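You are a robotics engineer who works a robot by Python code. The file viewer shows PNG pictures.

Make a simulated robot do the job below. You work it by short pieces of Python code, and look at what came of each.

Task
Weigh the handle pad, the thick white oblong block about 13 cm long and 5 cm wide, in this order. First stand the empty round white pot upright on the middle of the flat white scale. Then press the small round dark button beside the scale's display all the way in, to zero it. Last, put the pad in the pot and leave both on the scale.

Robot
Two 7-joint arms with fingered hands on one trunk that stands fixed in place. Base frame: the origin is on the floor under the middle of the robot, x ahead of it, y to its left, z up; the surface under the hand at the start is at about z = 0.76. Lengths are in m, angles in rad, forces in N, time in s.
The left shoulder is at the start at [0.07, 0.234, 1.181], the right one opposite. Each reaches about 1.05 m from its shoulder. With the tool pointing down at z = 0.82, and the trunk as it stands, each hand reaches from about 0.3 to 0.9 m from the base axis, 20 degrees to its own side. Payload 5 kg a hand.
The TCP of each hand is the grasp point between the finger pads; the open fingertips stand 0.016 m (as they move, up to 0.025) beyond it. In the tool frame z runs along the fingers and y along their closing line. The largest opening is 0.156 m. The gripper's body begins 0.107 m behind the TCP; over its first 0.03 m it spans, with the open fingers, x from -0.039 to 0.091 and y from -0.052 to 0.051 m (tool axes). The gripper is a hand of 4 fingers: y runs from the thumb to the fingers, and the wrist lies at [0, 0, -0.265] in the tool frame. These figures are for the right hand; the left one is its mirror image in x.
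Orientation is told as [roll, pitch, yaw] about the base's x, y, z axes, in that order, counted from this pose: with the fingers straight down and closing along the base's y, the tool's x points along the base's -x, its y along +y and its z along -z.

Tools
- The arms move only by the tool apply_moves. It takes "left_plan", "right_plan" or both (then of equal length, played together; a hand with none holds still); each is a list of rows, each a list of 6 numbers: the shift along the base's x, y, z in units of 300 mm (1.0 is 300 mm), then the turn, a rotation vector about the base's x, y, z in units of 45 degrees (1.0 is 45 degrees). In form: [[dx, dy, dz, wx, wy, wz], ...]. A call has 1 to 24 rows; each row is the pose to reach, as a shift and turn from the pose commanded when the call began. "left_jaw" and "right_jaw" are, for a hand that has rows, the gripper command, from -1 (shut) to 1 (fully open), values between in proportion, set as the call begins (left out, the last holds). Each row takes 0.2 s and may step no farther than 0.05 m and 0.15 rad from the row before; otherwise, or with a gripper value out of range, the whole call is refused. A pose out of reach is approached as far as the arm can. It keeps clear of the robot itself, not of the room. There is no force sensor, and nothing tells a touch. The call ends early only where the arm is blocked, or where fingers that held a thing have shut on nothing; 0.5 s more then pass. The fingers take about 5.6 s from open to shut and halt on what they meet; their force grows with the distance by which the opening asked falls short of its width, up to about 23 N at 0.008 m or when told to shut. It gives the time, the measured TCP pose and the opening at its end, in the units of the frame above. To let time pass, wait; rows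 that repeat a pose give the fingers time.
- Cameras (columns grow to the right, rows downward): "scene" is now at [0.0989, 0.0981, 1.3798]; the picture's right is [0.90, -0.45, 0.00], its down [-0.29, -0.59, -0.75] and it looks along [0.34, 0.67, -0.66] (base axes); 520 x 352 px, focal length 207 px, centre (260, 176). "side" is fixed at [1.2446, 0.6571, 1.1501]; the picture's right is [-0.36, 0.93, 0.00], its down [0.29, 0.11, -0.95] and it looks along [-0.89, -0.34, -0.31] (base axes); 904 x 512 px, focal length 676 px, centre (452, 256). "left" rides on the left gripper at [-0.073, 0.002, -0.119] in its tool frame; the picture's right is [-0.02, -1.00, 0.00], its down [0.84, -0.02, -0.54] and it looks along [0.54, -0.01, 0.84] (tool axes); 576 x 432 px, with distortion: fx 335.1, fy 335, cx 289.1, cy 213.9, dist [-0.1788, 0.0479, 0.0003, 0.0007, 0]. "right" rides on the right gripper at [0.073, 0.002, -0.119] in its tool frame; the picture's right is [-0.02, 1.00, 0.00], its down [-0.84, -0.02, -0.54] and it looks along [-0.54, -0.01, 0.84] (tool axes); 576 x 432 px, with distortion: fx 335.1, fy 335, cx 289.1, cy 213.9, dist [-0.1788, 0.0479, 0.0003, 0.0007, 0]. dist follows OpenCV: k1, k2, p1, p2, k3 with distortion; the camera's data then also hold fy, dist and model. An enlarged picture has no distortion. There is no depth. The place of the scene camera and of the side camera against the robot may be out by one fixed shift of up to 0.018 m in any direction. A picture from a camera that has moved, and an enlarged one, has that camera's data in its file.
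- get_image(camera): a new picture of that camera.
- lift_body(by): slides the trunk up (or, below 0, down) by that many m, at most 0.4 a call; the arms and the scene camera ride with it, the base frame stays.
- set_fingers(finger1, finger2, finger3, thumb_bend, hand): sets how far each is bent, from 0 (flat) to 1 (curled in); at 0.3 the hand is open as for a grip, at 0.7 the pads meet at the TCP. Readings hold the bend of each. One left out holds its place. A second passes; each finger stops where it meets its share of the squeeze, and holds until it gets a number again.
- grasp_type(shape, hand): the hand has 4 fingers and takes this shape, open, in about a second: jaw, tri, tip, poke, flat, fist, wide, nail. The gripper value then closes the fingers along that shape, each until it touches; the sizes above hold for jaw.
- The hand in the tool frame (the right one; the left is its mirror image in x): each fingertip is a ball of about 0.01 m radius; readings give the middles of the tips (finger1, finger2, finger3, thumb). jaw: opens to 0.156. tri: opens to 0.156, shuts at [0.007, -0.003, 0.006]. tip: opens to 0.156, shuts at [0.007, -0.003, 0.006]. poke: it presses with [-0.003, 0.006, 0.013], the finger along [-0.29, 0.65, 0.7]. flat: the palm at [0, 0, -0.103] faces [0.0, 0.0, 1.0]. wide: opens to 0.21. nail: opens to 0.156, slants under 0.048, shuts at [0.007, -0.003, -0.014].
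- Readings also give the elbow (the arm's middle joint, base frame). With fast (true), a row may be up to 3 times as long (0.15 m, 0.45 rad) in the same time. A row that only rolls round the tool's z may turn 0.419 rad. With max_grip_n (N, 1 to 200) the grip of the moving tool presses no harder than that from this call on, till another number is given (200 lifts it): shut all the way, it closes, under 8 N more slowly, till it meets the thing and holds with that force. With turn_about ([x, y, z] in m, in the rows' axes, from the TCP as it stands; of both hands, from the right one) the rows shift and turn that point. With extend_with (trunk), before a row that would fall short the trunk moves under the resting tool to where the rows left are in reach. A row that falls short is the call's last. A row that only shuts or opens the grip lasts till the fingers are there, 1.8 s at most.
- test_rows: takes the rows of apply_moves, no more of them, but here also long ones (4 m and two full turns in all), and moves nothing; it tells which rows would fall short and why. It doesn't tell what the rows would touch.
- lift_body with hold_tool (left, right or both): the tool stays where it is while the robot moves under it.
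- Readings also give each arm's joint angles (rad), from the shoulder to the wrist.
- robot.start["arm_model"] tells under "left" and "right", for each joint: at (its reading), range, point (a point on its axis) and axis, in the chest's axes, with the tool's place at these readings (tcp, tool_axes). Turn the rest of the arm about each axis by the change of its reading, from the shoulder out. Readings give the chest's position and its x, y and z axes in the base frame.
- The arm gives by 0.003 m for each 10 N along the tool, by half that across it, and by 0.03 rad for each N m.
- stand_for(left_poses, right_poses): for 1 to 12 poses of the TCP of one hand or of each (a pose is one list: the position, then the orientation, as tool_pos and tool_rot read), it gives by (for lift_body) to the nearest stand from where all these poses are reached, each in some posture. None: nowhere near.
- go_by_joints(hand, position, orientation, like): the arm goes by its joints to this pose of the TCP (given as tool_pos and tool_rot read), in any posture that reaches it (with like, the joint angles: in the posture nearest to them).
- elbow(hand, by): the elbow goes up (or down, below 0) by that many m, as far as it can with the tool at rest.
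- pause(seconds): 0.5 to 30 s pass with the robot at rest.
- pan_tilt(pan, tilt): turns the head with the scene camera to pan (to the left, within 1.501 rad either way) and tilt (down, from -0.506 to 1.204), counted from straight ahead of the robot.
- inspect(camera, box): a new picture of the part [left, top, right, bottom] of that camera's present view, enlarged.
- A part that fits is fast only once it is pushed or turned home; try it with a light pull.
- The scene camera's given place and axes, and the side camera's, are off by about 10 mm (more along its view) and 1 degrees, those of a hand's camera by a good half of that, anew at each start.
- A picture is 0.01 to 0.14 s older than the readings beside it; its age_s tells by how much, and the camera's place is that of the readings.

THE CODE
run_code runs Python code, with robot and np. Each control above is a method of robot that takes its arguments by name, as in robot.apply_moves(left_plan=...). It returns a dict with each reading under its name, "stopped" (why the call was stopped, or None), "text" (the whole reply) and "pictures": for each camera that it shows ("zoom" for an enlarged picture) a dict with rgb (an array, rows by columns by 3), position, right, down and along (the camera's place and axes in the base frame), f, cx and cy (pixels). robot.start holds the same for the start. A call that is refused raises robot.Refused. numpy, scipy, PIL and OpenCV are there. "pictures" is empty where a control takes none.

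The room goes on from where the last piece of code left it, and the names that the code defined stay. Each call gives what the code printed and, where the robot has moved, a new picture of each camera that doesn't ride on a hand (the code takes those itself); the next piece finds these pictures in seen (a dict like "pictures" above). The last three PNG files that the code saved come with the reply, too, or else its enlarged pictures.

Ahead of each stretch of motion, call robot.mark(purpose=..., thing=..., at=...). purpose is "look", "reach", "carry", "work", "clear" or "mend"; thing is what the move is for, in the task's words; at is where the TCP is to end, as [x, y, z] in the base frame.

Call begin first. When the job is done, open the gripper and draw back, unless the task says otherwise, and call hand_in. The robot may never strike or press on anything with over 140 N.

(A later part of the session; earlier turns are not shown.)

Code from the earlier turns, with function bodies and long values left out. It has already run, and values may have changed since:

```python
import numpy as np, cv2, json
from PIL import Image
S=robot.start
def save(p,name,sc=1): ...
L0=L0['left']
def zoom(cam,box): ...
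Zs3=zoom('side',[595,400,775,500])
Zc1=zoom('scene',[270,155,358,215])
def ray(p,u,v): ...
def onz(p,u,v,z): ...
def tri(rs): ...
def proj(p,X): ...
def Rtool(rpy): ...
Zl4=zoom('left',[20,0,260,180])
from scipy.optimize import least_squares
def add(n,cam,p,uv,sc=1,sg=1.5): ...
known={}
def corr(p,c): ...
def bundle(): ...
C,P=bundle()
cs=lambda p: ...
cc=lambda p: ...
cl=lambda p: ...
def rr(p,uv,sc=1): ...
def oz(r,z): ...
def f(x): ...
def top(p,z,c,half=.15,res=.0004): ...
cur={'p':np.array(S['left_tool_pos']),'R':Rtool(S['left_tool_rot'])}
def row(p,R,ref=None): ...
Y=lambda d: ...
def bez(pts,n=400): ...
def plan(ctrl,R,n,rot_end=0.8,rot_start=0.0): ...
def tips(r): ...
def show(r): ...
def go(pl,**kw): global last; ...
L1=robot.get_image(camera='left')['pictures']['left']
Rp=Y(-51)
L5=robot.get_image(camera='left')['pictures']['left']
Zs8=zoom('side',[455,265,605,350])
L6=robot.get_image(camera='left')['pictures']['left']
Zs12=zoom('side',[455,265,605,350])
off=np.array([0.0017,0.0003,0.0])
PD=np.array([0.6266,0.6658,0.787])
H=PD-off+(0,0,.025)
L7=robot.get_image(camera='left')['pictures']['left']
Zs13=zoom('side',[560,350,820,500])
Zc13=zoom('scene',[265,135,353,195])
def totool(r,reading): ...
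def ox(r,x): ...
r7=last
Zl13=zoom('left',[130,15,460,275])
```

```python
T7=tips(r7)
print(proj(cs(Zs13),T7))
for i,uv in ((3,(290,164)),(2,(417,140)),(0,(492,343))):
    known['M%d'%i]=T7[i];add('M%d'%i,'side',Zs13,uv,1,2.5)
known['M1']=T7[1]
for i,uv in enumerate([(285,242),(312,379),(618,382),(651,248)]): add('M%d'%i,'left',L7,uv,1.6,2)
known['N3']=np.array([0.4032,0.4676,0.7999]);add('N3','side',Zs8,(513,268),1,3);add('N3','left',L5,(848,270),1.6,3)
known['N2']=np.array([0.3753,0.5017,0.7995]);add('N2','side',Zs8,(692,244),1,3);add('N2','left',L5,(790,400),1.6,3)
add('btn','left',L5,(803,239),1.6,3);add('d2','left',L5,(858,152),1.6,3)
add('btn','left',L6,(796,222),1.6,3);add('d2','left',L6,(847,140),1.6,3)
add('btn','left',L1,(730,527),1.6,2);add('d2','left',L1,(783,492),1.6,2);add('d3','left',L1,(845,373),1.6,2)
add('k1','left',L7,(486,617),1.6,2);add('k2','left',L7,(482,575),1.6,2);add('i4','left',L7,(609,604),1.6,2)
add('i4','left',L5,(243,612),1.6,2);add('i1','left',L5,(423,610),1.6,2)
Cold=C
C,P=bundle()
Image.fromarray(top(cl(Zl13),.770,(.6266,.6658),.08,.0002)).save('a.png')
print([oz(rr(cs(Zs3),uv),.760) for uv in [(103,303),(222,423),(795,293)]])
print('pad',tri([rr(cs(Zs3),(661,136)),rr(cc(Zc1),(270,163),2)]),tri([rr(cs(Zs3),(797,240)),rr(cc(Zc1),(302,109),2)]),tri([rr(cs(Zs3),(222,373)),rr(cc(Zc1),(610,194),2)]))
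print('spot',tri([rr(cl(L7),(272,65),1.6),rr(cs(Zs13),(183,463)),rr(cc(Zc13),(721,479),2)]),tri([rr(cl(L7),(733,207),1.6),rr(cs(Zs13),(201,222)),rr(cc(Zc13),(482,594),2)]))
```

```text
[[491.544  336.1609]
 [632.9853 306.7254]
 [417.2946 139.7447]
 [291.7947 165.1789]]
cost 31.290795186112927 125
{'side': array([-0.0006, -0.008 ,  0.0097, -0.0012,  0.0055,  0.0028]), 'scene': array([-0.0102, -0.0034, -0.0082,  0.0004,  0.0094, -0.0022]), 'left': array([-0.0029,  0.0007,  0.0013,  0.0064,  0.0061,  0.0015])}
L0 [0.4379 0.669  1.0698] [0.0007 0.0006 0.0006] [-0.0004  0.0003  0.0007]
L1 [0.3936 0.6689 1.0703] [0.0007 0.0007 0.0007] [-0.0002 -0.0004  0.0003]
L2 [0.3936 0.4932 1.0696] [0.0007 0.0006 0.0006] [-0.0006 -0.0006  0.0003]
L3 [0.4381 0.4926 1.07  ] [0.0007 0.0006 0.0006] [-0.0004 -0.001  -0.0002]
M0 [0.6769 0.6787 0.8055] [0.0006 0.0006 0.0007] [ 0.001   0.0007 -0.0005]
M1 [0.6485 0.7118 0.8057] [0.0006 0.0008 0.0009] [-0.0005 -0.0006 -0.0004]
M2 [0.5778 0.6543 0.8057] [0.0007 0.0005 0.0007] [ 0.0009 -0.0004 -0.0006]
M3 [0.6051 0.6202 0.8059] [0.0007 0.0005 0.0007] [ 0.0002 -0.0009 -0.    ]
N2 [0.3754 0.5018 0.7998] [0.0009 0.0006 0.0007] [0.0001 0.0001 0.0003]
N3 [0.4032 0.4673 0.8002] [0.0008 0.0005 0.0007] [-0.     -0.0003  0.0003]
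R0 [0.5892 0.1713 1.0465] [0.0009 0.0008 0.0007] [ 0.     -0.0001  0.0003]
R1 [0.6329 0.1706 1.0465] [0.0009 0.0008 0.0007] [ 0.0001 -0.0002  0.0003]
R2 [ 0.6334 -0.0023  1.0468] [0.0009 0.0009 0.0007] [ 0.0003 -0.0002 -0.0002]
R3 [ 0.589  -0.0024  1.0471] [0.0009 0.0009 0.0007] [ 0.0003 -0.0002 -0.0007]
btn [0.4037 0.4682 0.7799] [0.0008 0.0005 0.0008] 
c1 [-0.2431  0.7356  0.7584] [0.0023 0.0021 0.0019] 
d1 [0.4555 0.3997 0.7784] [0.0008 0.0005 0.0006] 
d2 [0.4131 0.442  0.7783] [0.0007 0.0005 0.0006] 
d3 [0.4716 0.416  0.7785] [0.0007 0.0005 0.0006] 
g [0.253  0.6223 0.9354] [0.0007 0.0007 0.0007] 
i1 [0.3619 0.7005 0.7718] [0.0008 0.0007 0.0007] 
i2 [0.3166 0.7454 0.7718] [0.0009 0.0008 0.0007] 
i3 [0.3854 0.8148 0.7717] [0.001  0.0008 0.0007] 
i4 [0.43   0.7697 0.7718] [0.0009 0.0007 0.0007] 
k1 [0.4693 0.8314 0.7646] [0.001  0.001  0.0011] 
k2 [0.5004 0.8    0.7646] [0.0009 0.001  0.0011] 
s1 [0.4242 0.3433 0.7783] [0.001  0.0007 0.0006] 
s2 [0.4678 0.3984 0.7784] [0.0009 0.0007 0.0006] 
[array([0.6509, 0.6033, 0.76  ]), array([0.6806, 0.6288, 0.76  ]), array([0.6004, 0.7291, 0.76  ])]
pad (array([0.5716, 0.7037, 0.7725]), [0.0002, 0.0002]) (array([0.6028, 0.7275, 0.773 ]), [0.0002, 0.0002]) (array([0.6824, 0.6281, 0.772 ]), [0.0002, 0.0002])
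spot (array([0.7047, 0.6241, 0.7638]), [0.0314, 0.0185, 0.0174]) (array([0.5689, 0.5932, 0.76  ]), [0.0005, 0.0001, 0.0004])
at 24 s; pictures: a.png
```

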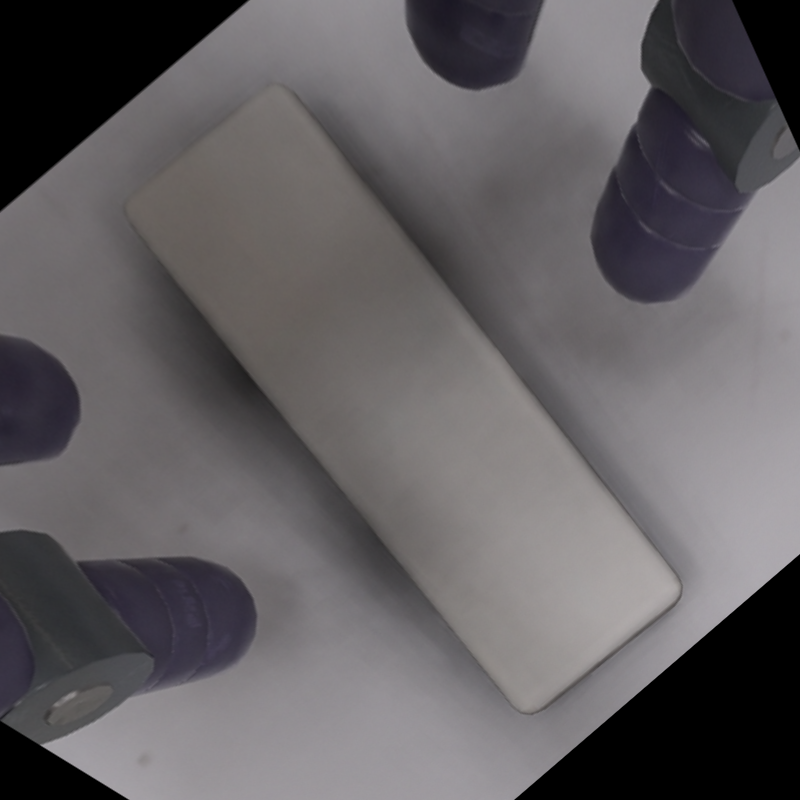

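```python
pe=cur['p']+(0.0,-0.0004,-0.0352)
robot.mark(purpose='reach',thing='the handle pad',at=[0.627,0.666,0.777])
r=go(plan([pe],Rp,5),left_jaw=-0.48)
if not r['stopped']:
    r=go([(cur['p'],cur['R'])],left_jaw=-1,max_grip_n=12)
r8=r
L8=robot.get_image(camera='left')['pictures']['left'];save(L8,'a.png',1.6)
Zs14=zoom('side',[595,400,775,500]);save(Zs14,'b.png')
```

```text
stopped None
t 25.8
left_tool_pos [0.6269, 0.6658, 0.7767]
left_tool_rot [0.0, 0.002, -0.885]
left_finger_gap 0.0539
left_bend [0.56, 0.56, 0.56, 0.56]
left_fingertips [[-0.022, 0.0361, 0.006], [0.0224, 0.0367, 0.0058], [0.0225, -0.0371, 0.0059], [-0.0223, -0.0361, 0.0055]]
left_joint angles [-1.161, 2.208, 0.15, 0.883, -0.562, 1.031, -2.995]
left_elbow [0.2775, 0.5136, 1.2354]
chest position [0.0004, 0.0006, 1.1801]
tips [[0.6688 0.6716 0.7707]
 [0.6411 0.7064 0.7709]
 [0.5839 0.6597 0.7708]
 [0.6131 0.6257 0.7712]]
stopped None
t 27.2
left_tool_pos [0.6267, 0.6659, 0.7766]
left_tool_rot [0.0, 0.002, -0.885]
left_finger_gap 0.0376
left_bend [0.6, 0.6, 0.61, 0.61]
left_fingertips [[-0.0223, 0.0286, 0.0058], [0.0218, 0.0292, 0.0064], [0.0219, -0.0272, 0.0061], [-0.0226, -0.0262, 0.0065]]
left_joint angles [-1.161, 2.208, 0.15, 0.883, -0.562, 1.031, -2.995]
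left_elbow [0.2775, 0.5136, 1.2354]
chest position [0.0003, 0.0006, 1.1801]
tips [[0.6629 0.6668 0.7708]
 [0.6355 0.7013 0.7702]
 [0.5918 0.6656 0.7705]
 [0.6207 0.6318 0.7701]]
at 27 s; pictures: scene, side, a.png, b.png
```

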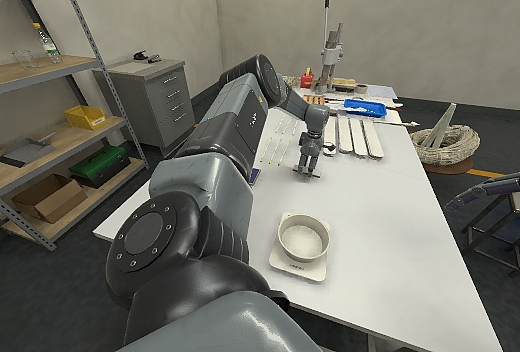

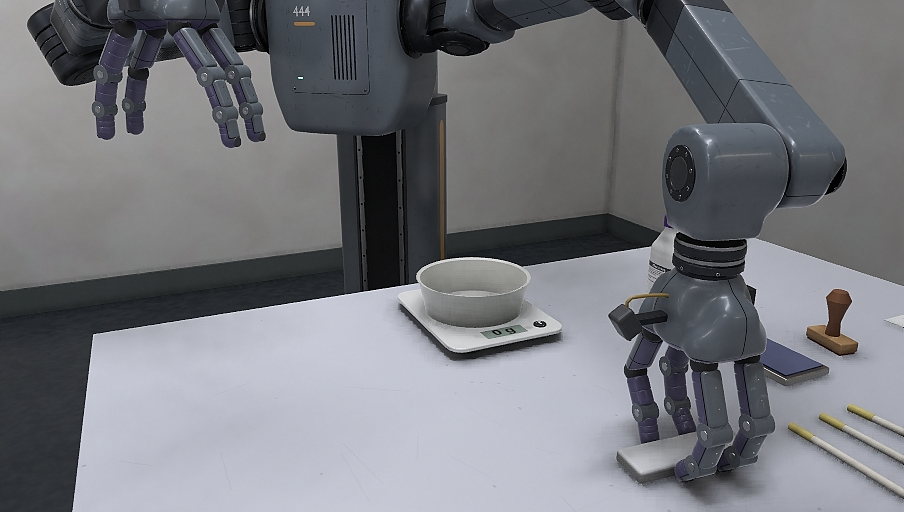

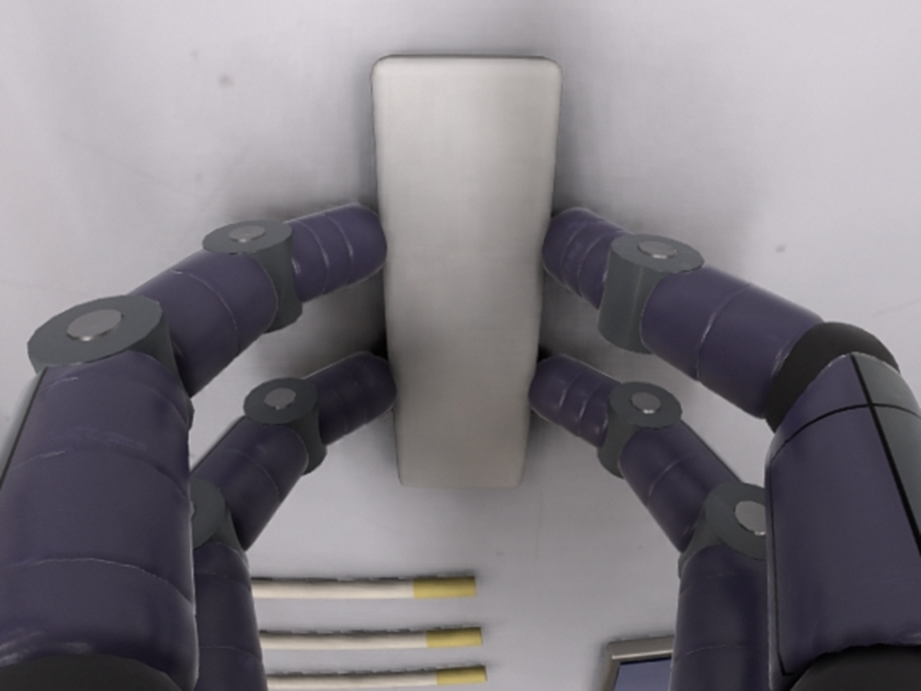

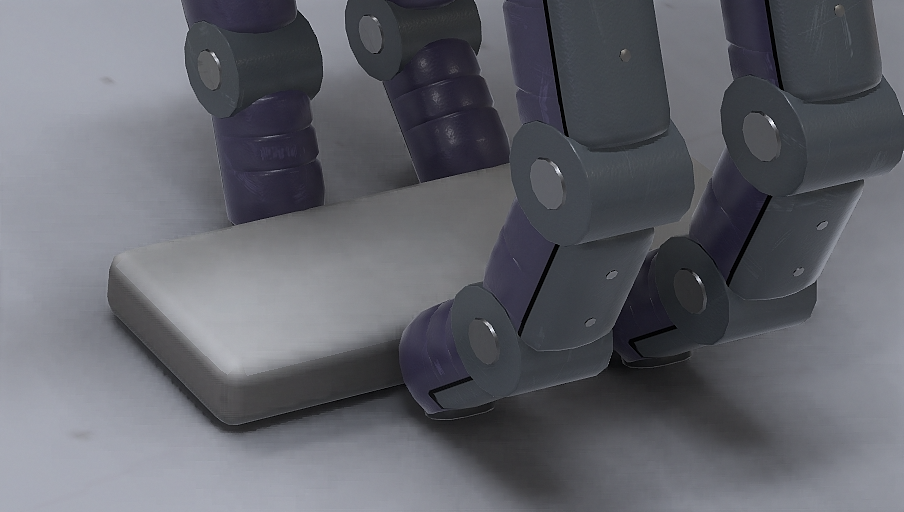

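```python
for nm,uv,x in (('f1 dip',(248,234),-.034),('f1 pip',(95,324),-.034),('f2 dip',(280,399),.010),('th dip',(657,249),-.034),('f3 dip',(645,402),.010),('f3 pip',(752,516),.010)):
    print(nm,ox(totool(rr(cl(L8),uv,1.6),r8),x))
PC=np.array([0.3812,0.3668])
robot.mark(purpose='carry',thing='the handle pad',at=[PC[0],PC[1],0.799])
H=np.r_[PC-(0.0018,0.0005),0.856]
p0=cur['p'].copy()
pl=plan([p0+(0,0,.10),p0+(-.03,-.04,.13),H+(0,0,.06),H],Rp,17)
r9=go(pl)
L9=robot.get_image(camera='left')['pictures']['left'];save(L9,'a.png',1.6)
Zs15=zoom('side',[385,215,585,355]);save(Zs15,'b.png')
Zc15=zoom('scene',[255,200,353,270]);save(Zc15,'c.png',2)
```

```text
f1 dip [-0.034   0.0464 -0.0187]
f1 pip [-0.034   0.059  -0.0551]
f2 dip [ 0.01    0.0469 -0.0175]
th dip [-0.034  -0.0365 -0.0226]
f3 dip [ 0.01   -0.0451 -0.0164]
f3 pip [ 0.01   -0.0578 -0.0538]
stopped None
t 31.0
left_tool_pos [0.3809, 0.3641, 0.8571]
left_tool_rot [0.0, 0.004, -0.885]
left_finger_gap 0.0376
left_bend [0.6, 0.6, 0.61, 0.61]
left_fingertips [[-0.0223, 0.0286, 0.0058], [0.0218, 0.0292, 0.0064], [0.0219, -0.0272, 0.0061], [-0.0226, -0.0262, 0.0065]]
left_joint angles [-0.005, 2.323, -0.482, 2.274, -1.14, 0.794, -2.122]
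left_elbow [0.0971, 0.5002, 1.4099]
chest position [0.0005, 0.0004, 1.1796]
tips [[0.4171 0.365  0.8512]
 [0.3897 0.3995 0.8508]
 [0.346  0.3638 0.8511]
 [0.3749 0.33   0.8505]]
at 31 s; pictures: scene, side, a.png, b.png, c.png
```

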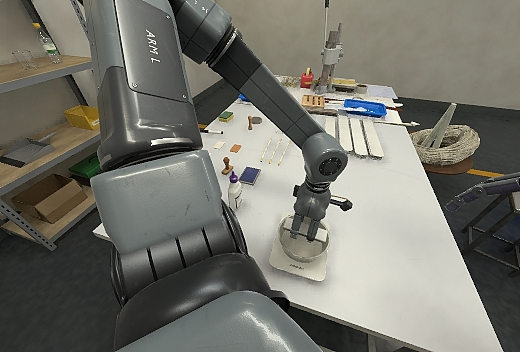

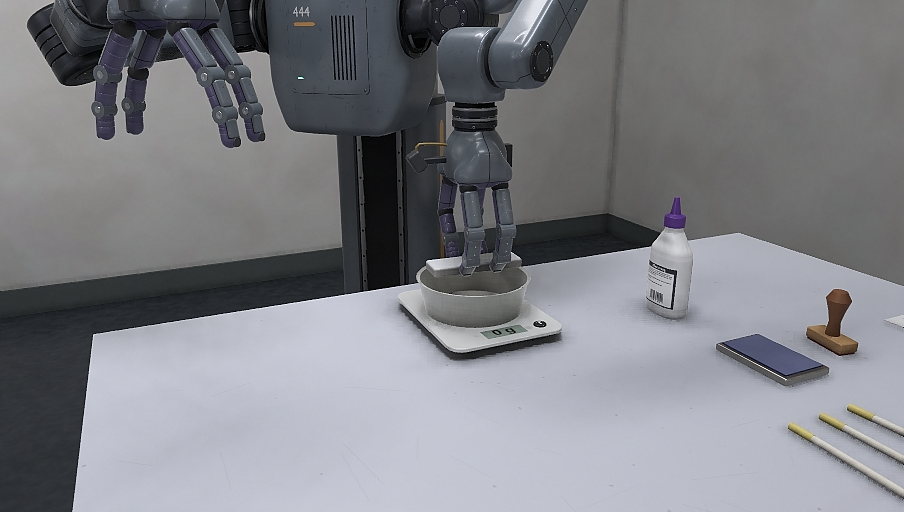

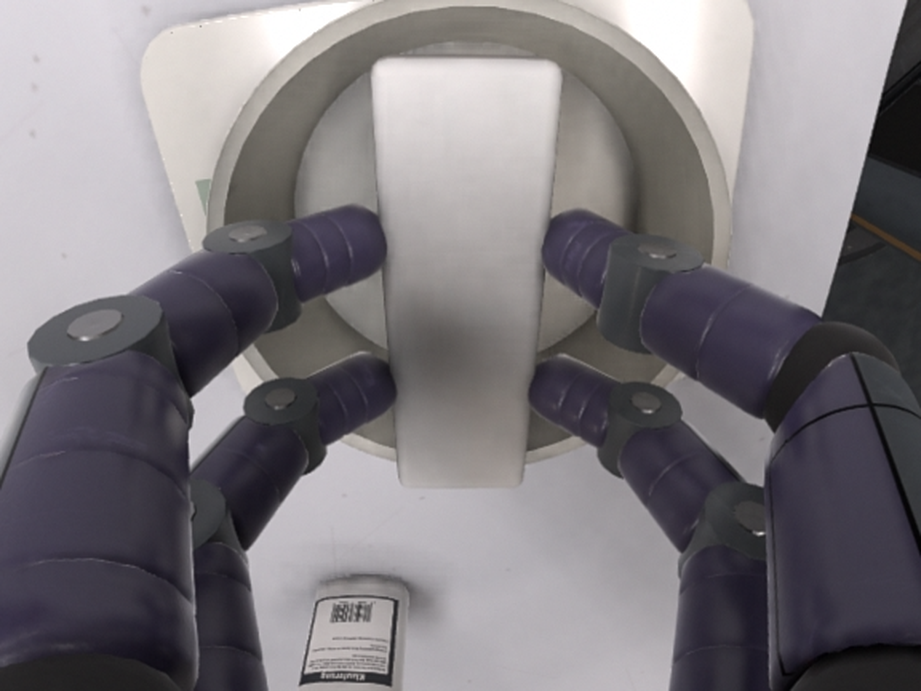

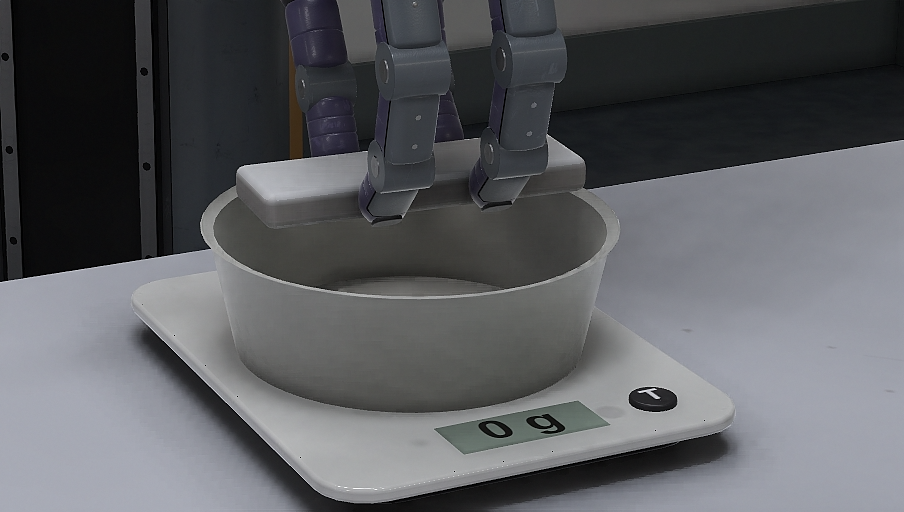

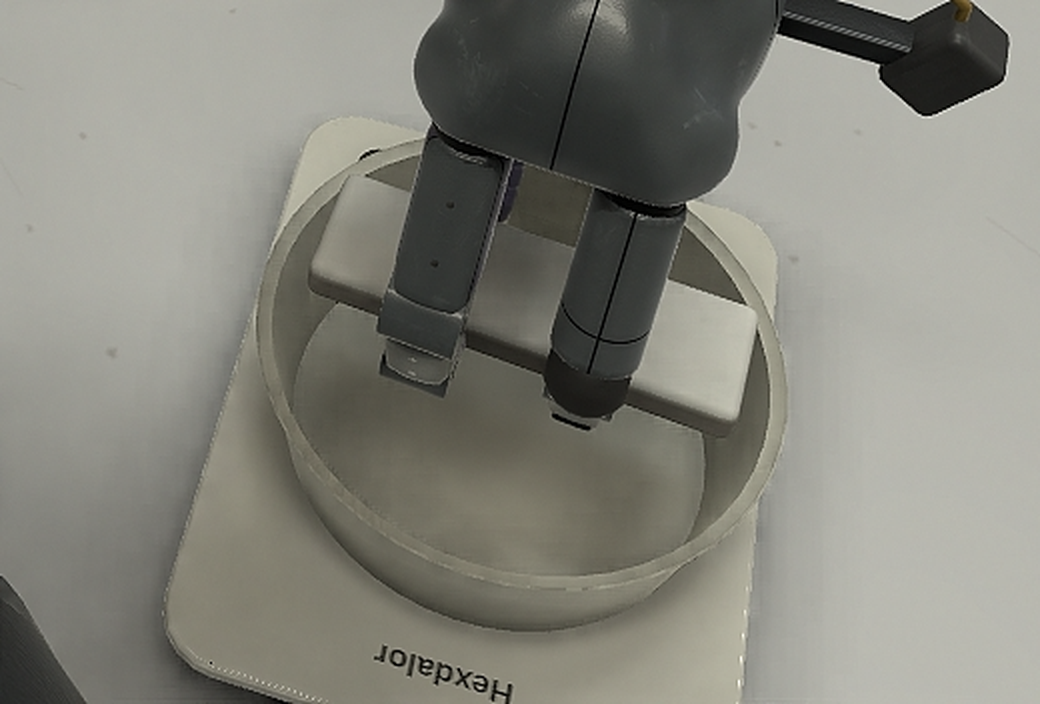

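```python
def circ(rs,z):
    s=least_squares(lambda x:[np.linalg.norm(oz(r,z)[:2]-x[:2])-x[2] for r in rs],[.38,.37,.07]);return s.x,round(float(np.std(s.fun)),4)
q=cl(L9)
print('left outer',circ([rr(q,uv,1.6) for uv in [(208,215),(731,228),(385,2),(565,2),(380,458),(550,458)]],.8283))
print('left floor',circ([rr(q,uv,1.6) for uv in [(295,195),(638,200),(470,41),(370,338),(560,339)]],.780))
print('scene outer',circ([rr(cc(Zc15),uv,2) for uv in [(256,320),(789,395),(560,589),(400,144),(730,245)]],.8283))
print('side outer',circ([rr(cs(Zs15),uv) for uv in [(200,228),(620,228),(410,297)]],.8283))
zp=0.770+0.0805
Zl15=zoom('left',[130,15,460,330])
a=top(cl(Zl15),zp,(.381,.366),.08,.0003);b=top(cc(Zc15),zp+.001,(.381,.366),.08,.0003)
Image.fromarray(np.hstack([a,b])).save('a.png')
cs4=np.array([oz(rr(q,uv,1.6),zp) for uv in [(375,61),(558,63),(520,486),(402,486)]]);print(cs4,cs4.mean(0),np.linalg.norm(cs4-cs4.mean(0),axis=1))
u=np.array([np.cos(np.radians(-51)),np.sin(np.radians(-51))])
print('scene pad',(oz(rr(cc(Zc15),(308,272),2),zp-.003)+oz(rr(cc(Zc15),(756,318),2),zp-.002))/2)
print('side pad',(oz(rr(cs(Zs15),(236,182)),zp-.004)+oz(rr(cs(Zs15),(585,174)),zp-.004))/2)
```

```text
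left outer (array([0.3806, 0.3648, 0.0805]), 0.0003)
left floor (array([0.3814, 0.3644, 0.0656]), 0.0002)
scene outer (array([0.3806, 0.3642, 0.0813]), 0.0004)
side outer (array([0.3786, 0.3633, 0.0813]), 0.0)
[[0.4388 0.3293 0.8505]
 [0.4088 0.3041 0.8505]
 [0.3254 0.4026 0.8505]
 [0.3558 0.4285 0.8505]] [0.3822 0.3661 0.8505] [0.0675 0.0675 0.0675 0.0677]
scene pad [0.3823 0.3662 0.848 ]
side pad [0.3816 0.365  0.8465]
at 31 s; pictures: a.png
```

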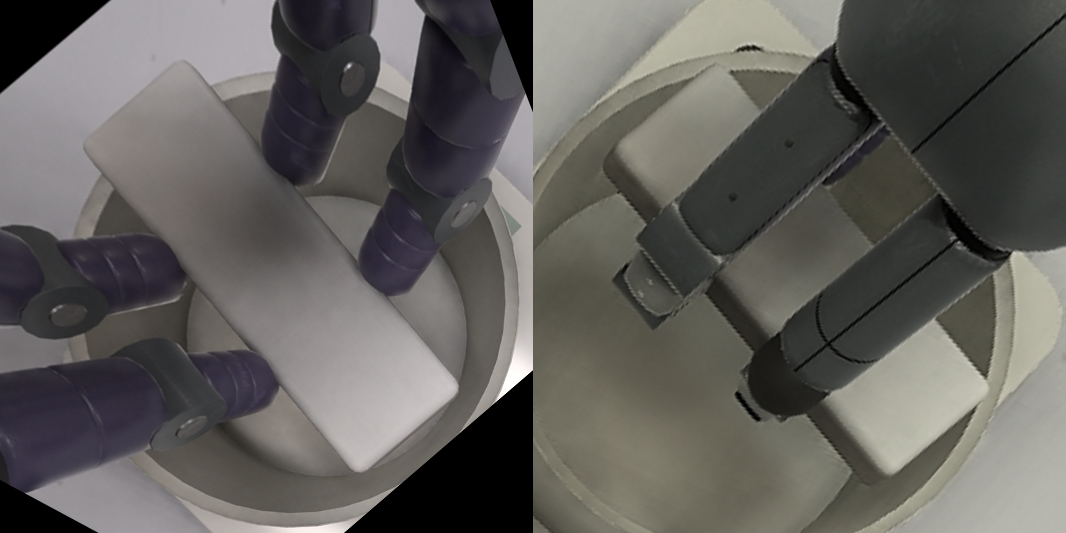

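```python
pe=cur['p']+(-0.0014,-0.0017,-0.0485)
robot.mark(purpose='carry',thing='the handle pad',at=[0.3795,0.3624,0.80])
r10=go(plan([pe+(0,0,.035),pe+(0,0,.02),pe],Rp,7))
L10=robot.get_image(camera='left')['pictures']['left'];save(L10,'a.png',1.6)
Zs16=zoom('side',[385,215,585,355]);save(Zs16,'b.png')
Zc16=zoom('scene',[255,200,353,270]);save(Zc16,'c.png',2)
```

```text
stopped None
t 32.6
left_tool_pos [0.3791, 0.3634, 0.8141]
left_tool_rot [0.008, 0.001, -0.886]
left_finger_gap 0.0378
left_bend [0.6, 0.61, 0.61, 0.61]
left_fingertips [[-0.0223, 0.0286, 0.0058], [0.0218, 0.029, 0.0049], [0.0216, -0.0268, 0.0044], [-0.0226, -0.0262, 0.0065]]
left_joint angles [-0.159, 2.285, -0.431, 2.243, -1.229, 0.71, -2.047]
left_elbow [0.1358, 0.5081, 1.3947]
chest position [-0.0019, -0.0001, 1.1804]
tips [[0.4154 0.3643 0.8085]
 [0.3878 0.3987 0.8095]
 [0.3447 0.3632 0.8095]
 [0.3731 0.3294 0.8074]]
at 33 s; pictures: scene, side, a.png, b.png, c.png
```

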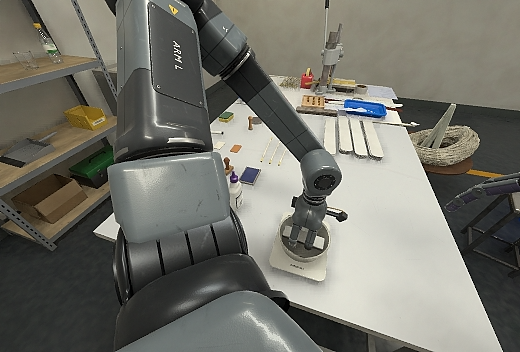

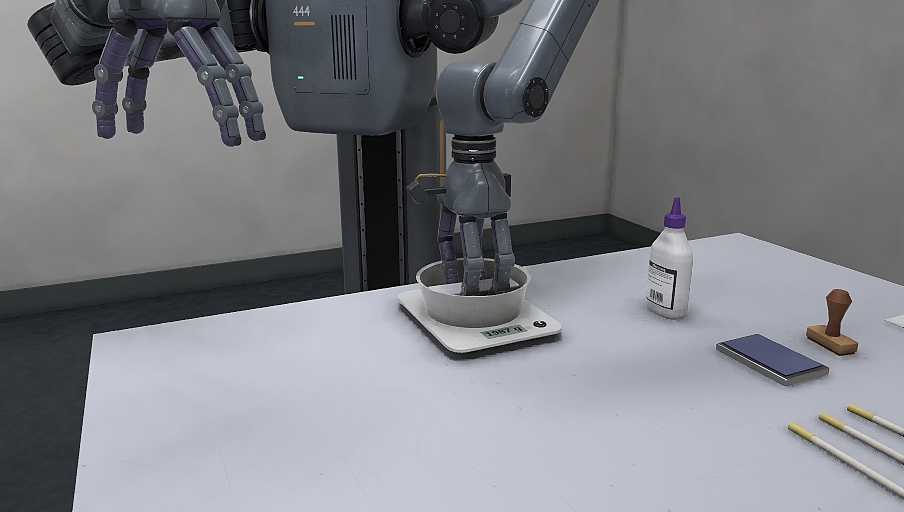

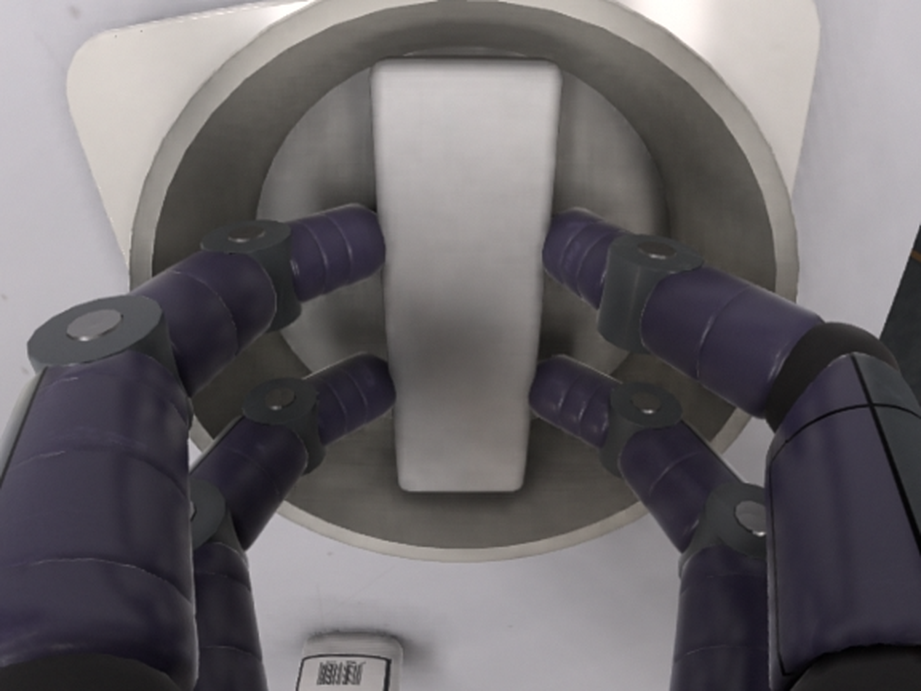

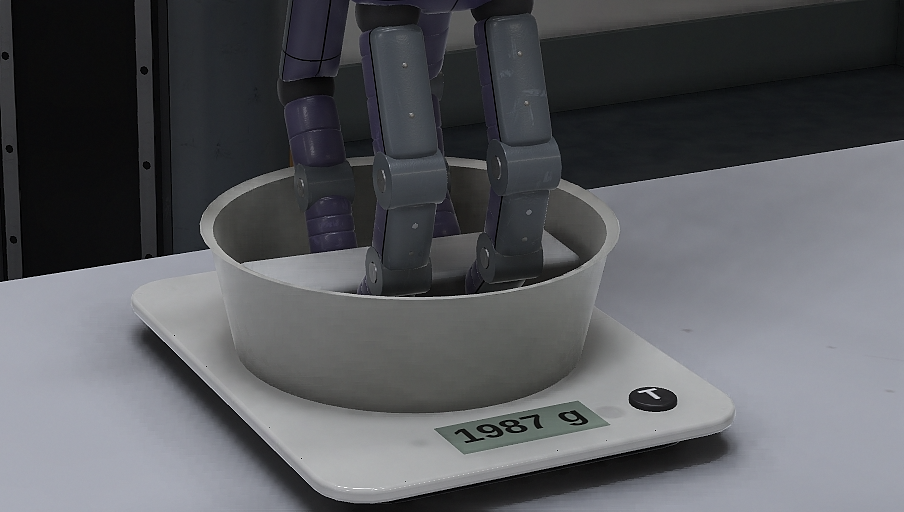

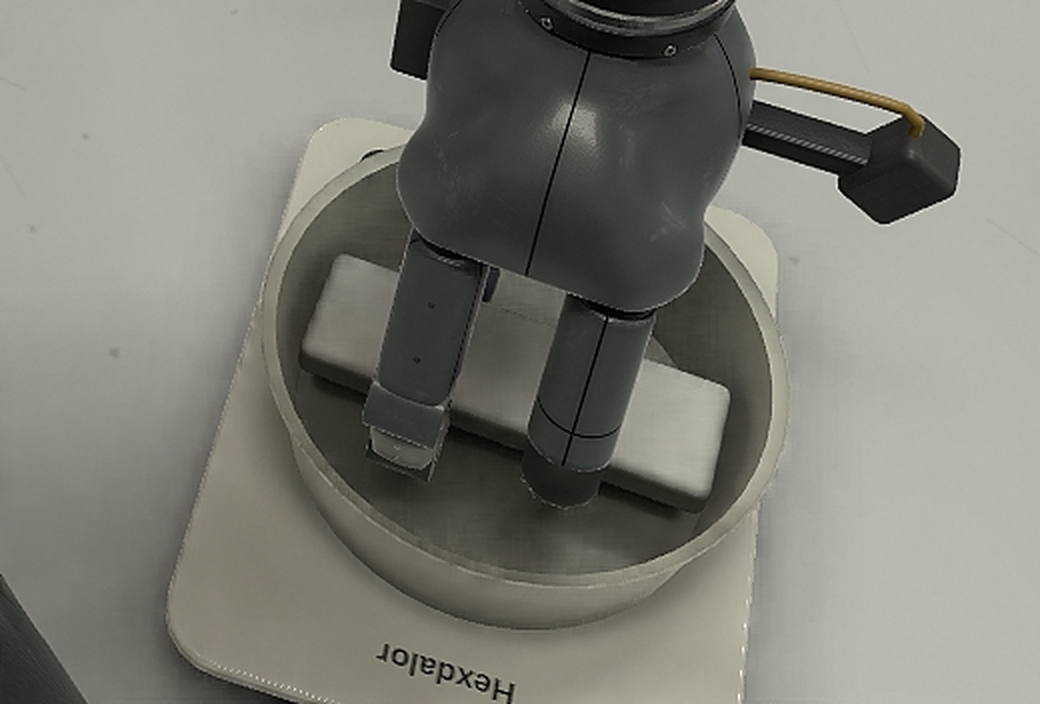

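```python
pe=cur['p']+(0,0,0.0055)
robot.mark(purpose='clear',thing='the handle pad',at=[0.3795,0.363,0.8145])
r=go(plan([pe],Rp,2))
Za=zoom('side',[385,215,585,355])
r11=go([(cur['p'],cur['R'])],left_jaw=-0.47)
L11=robot.get_image(camera='left')['pictures']['left'];save(L11,'a.png',1.6)
Zs17=zoom('side',[385,215,585,355]);Image.fromarray(np.vstack([Za['rgb'][370:480],Zs17['rgb']])).save('b.png')
Zc17=zoom('scene',[255,200,353,270]);save(Zc17,'c.png',2)
```

```text
stopped None
t 33.2
left_tool_pos [0.3798, 0.3642, 0.8153]
left_tool_rot [0.006, 0.001, -0.886]
left_finger_gap 0.0378
left_bend [0.6, 0.61, 0.61, 0.61]
left_fingertips [[-0.0223, 0.0286, 0.0058], [0.0218, 0.029, 0.0049], [0.0216, -0.0268, 0.0044], [-0.0226, -0.0262, 0.0065]]
left_joint angles [-0.152, 2.285, -0.435, 2.244, -1.225, 0.714, -2.051]
left_elbow [0.1306, 0.5057, 1.3947]
chest position [-0.0001, 0.0008, 1.1803]
tips [[0.4161 0.365  0.8096]
 [0.3885 0.3995 0.8106]
 [0.3454 0.364  0.8108]
 [0.3738 0.3302 0.8086]]
stopped None
t 34.4
left_tool_pos [0.3798, 0.3638, 0.8127]
left_tool_rot [0.002, 0.005, -0.888]
left_finger_gap 0.0557
left_bend [0.56, 0.56, 0.56, 0.56]
left_fingertips [[-0.0212, 0.0366, 0.0068], [0.0214, 0.0369, 0.0065], [0.0226, -0.0378, 0.0061], [-0.0225, -0.0369, 0.0065]]
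left_joint angles [-0.161, 2.283, -0.431, 2.243, -1.229, 0.712, -2.049]
left_elbow [0.137, 0.5097, 1.39]
chest position [0.0013, 0.0006, 1.1805]
tips [[0.4216 0.3705 0.8059]
 [0.3949 0.4037 0.8064]
 [0.3362 0.3575 0.8066]
 [0.3654 0.3231 0.806 ]]
at 34 s; pictures: scene, side, a.png, b.png, c.png
```

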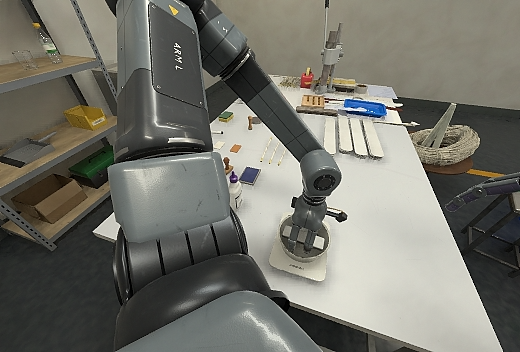

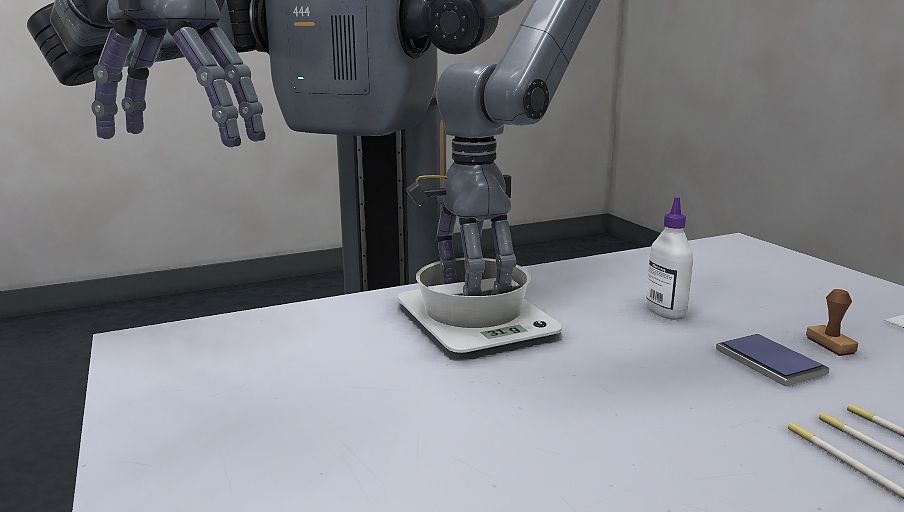

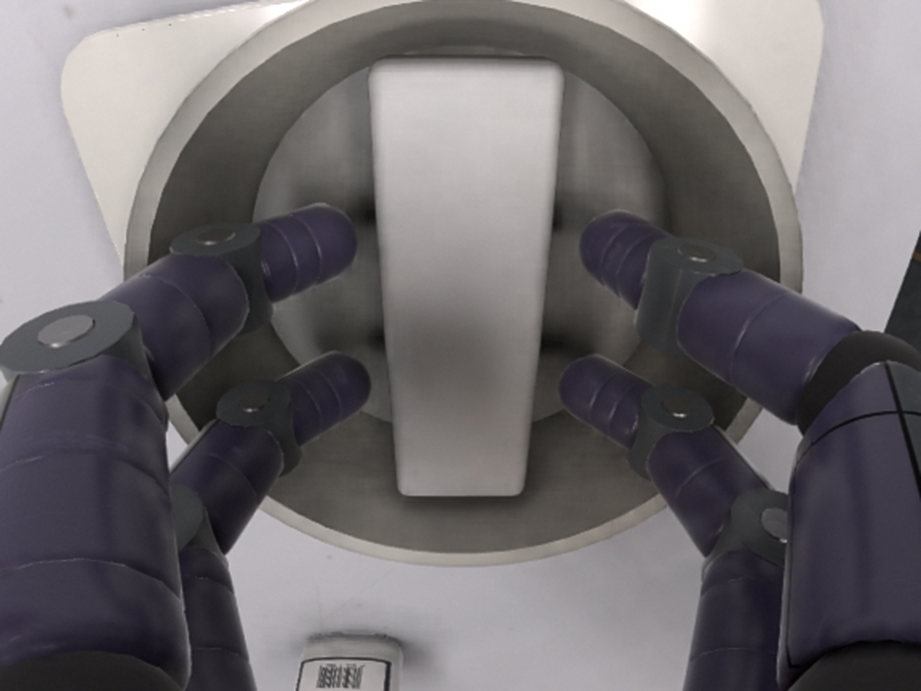

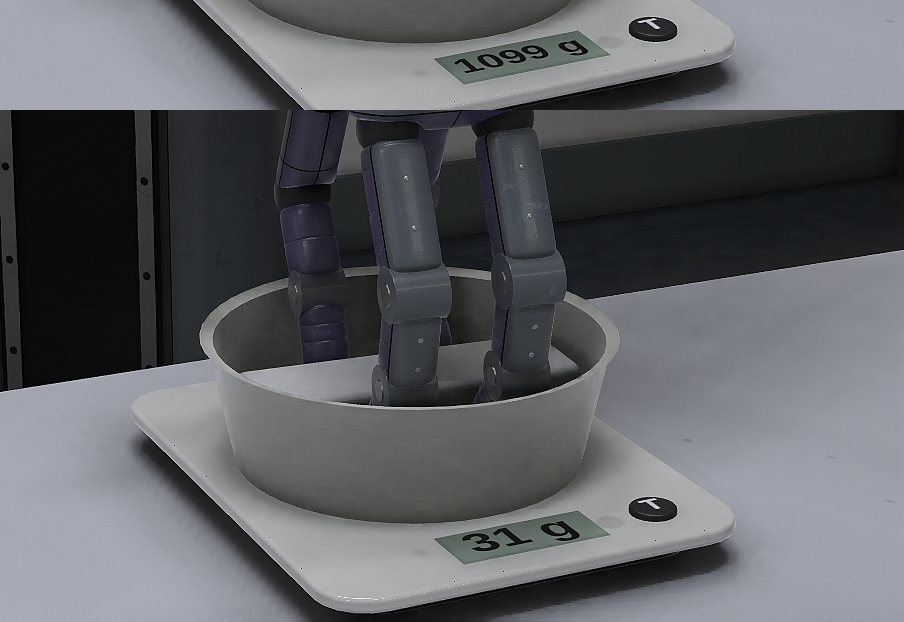

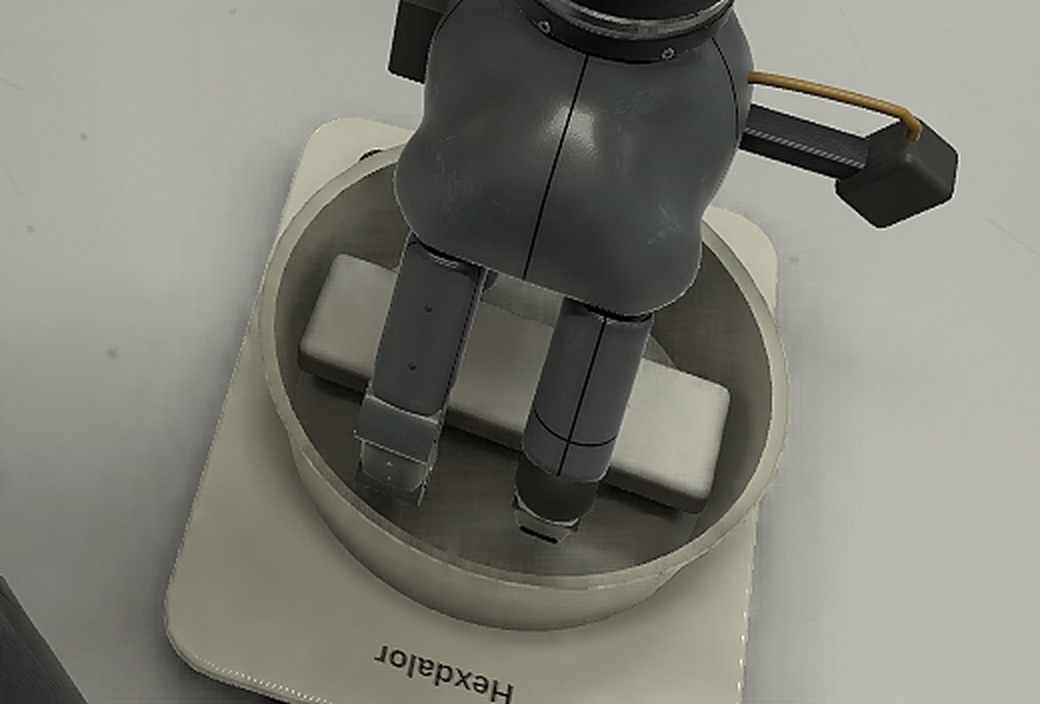

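```python
pf=cur['p']+(0.02,0.03,0.19)
robot.mark(purpose='clear',thing='the handle pad',at=pf.tolist())
r=go(plan([cur['p']+(0,0,.06)],Rp,5))
r=go(plan([cur['p']+(0,0,.06),pf],Rp,11),left_jaw=0.45)
L12=robot.get_image(camera='left')['pictures']['left'];save(L12,'a.png',1.6)
Zs18=zoom('side',[385,215,585,355]);save(Zs18,'b.png')
Zc18=zoom('scene',[245,200,363,285]);save(Zc18,'c.png',2)
```

```text
stopped None
t 35.9
left_tool_pos [0.3789, 0.365, 0.8735]
left_tool_rot [0.002, 0.005, -0.888]
left_finger_gap 0.0557
left_bend [0.56, 0.56, 0.56, 0.56]
left_fingertips [[-0.0212, 0.0366, 0.0068], [0.0214, 0.0369, 0.0065], [0.0226, -0.0378, 0.0061], [-0.0225, -0.0369, 0.0065]]
left_joint angles [0.082, 2.292, -0.501, 2.285, -1.157, 0.867, -2.119]
left_elbow [0.0804, 0.5085, 1.4043]
chest position [0.0013, 0.0007, 1.1805]
tips [[0.4207 0.3717 0.8667]
 [0.394  0.4049 0.8672]
 [0.3353 0.3587 0.8674]
 [0.3645 0.3243 0.8668]]
stopped None
t 38.4
left_tool_pos [0.3981, 0.3951, 1.0037]
left_tool_rot [0.002, 0.005, -0.888]
left_finger_gap 0.1523
left_bend [0.31, 0.31, 0.31, 0.31]
left_fingertips [[-0.0225, 0.086, 0.0069], [0.0222, 0.0858, 0.006], [0.022, -0.0856, 0.0074], [-0.0223, -0.086, 0.0056]]
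left_joint angles [0.38, 2.327, -0.494, 2.185, -0.977, 1.203, -2.29]
left_elbow [0.0146, 0.5021, 1.4053]
chest position [0.0011, 0.0006, 1.1805]
tips [[0.479  0.4319 0.9969]
 [0.4506 0.4665 0.998 ]
 [0.3178 0.3582 0.9962]
 [0.3454 0.3236 0.9978]]
at 38 s; pictures: scene, side, a.png, b.png, c.png
```

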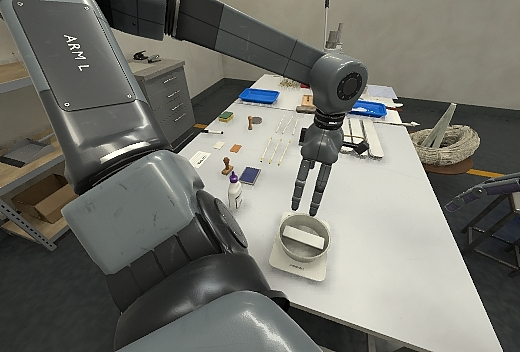

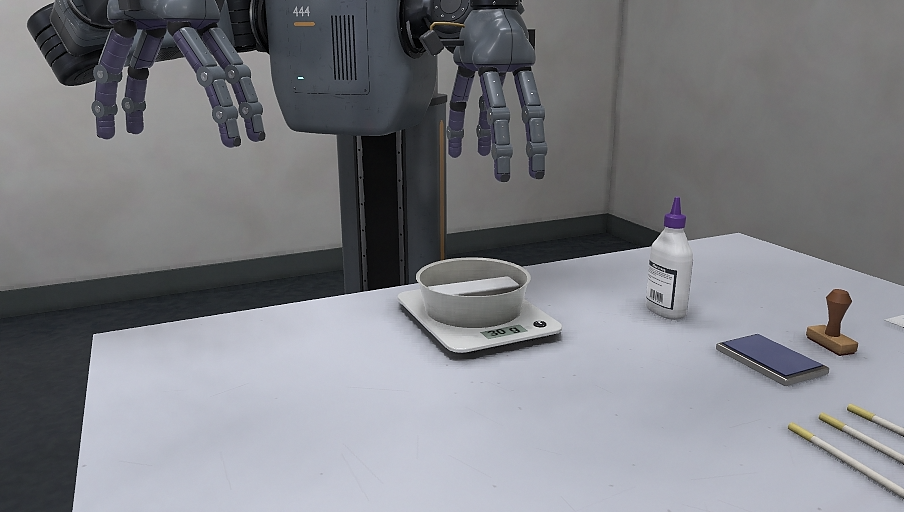

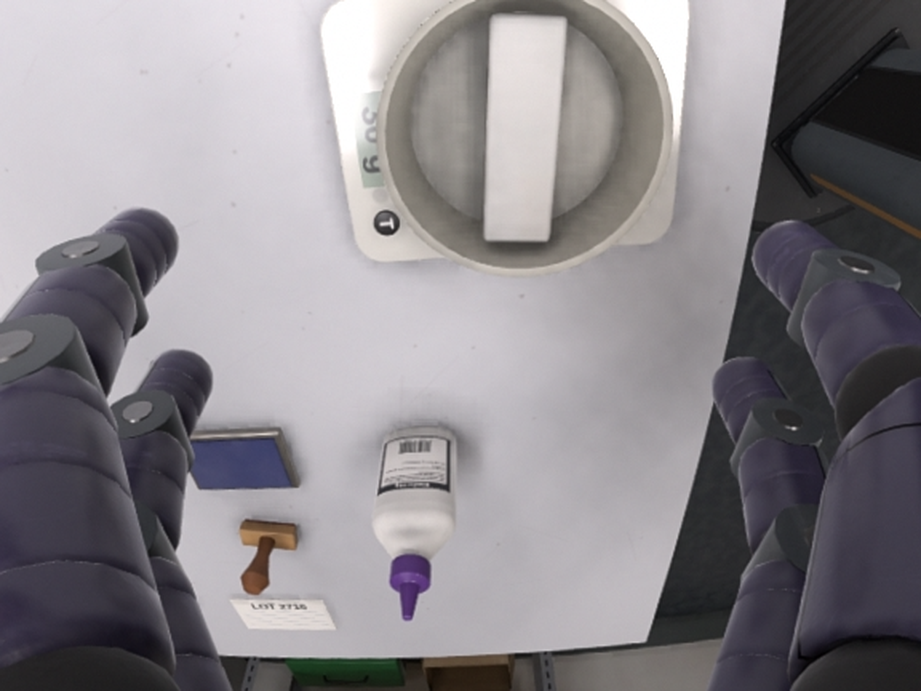

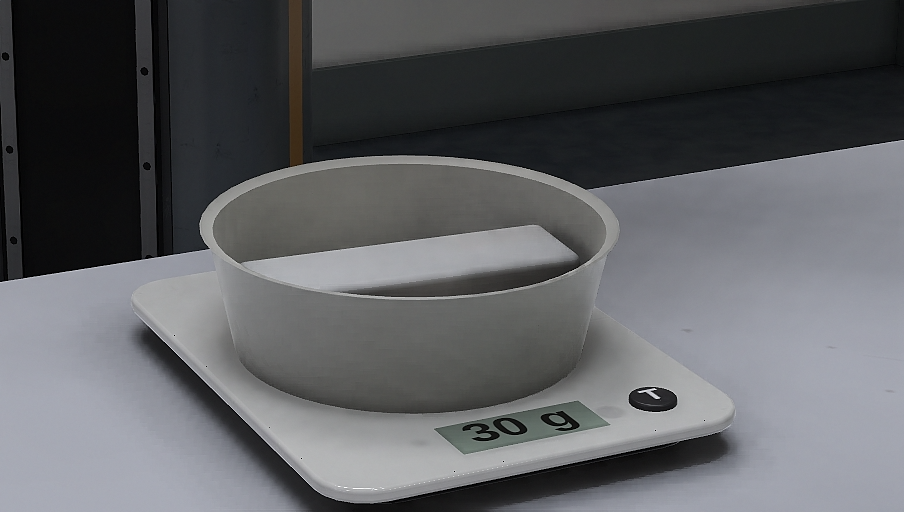

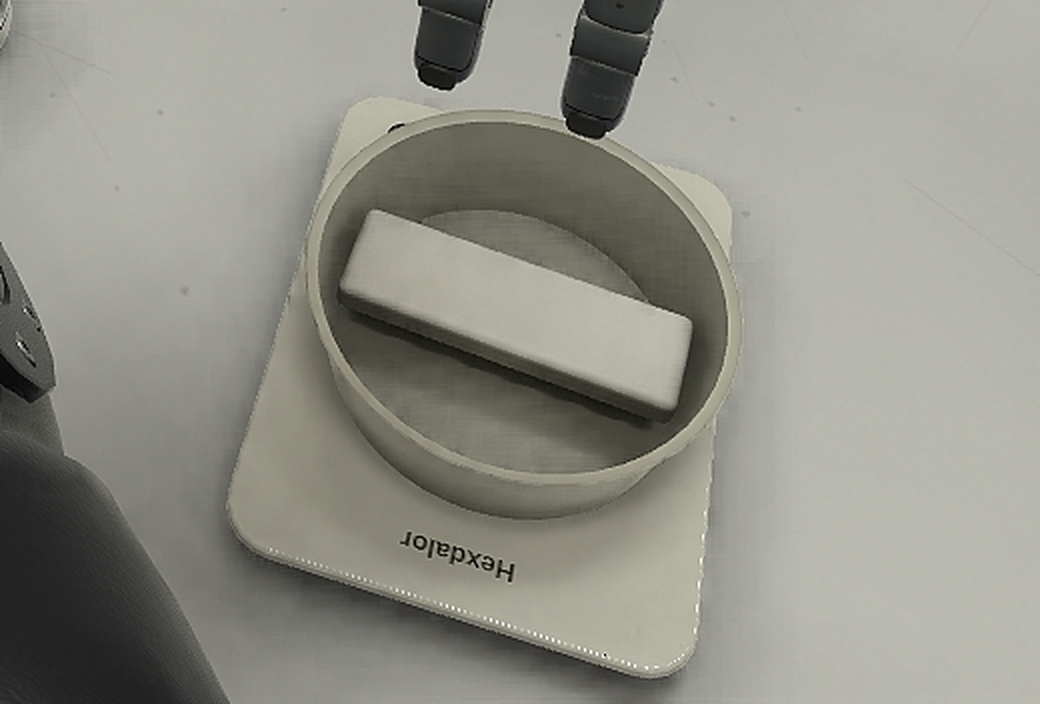

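Request:
hand_in()

```text
Handed in.
```

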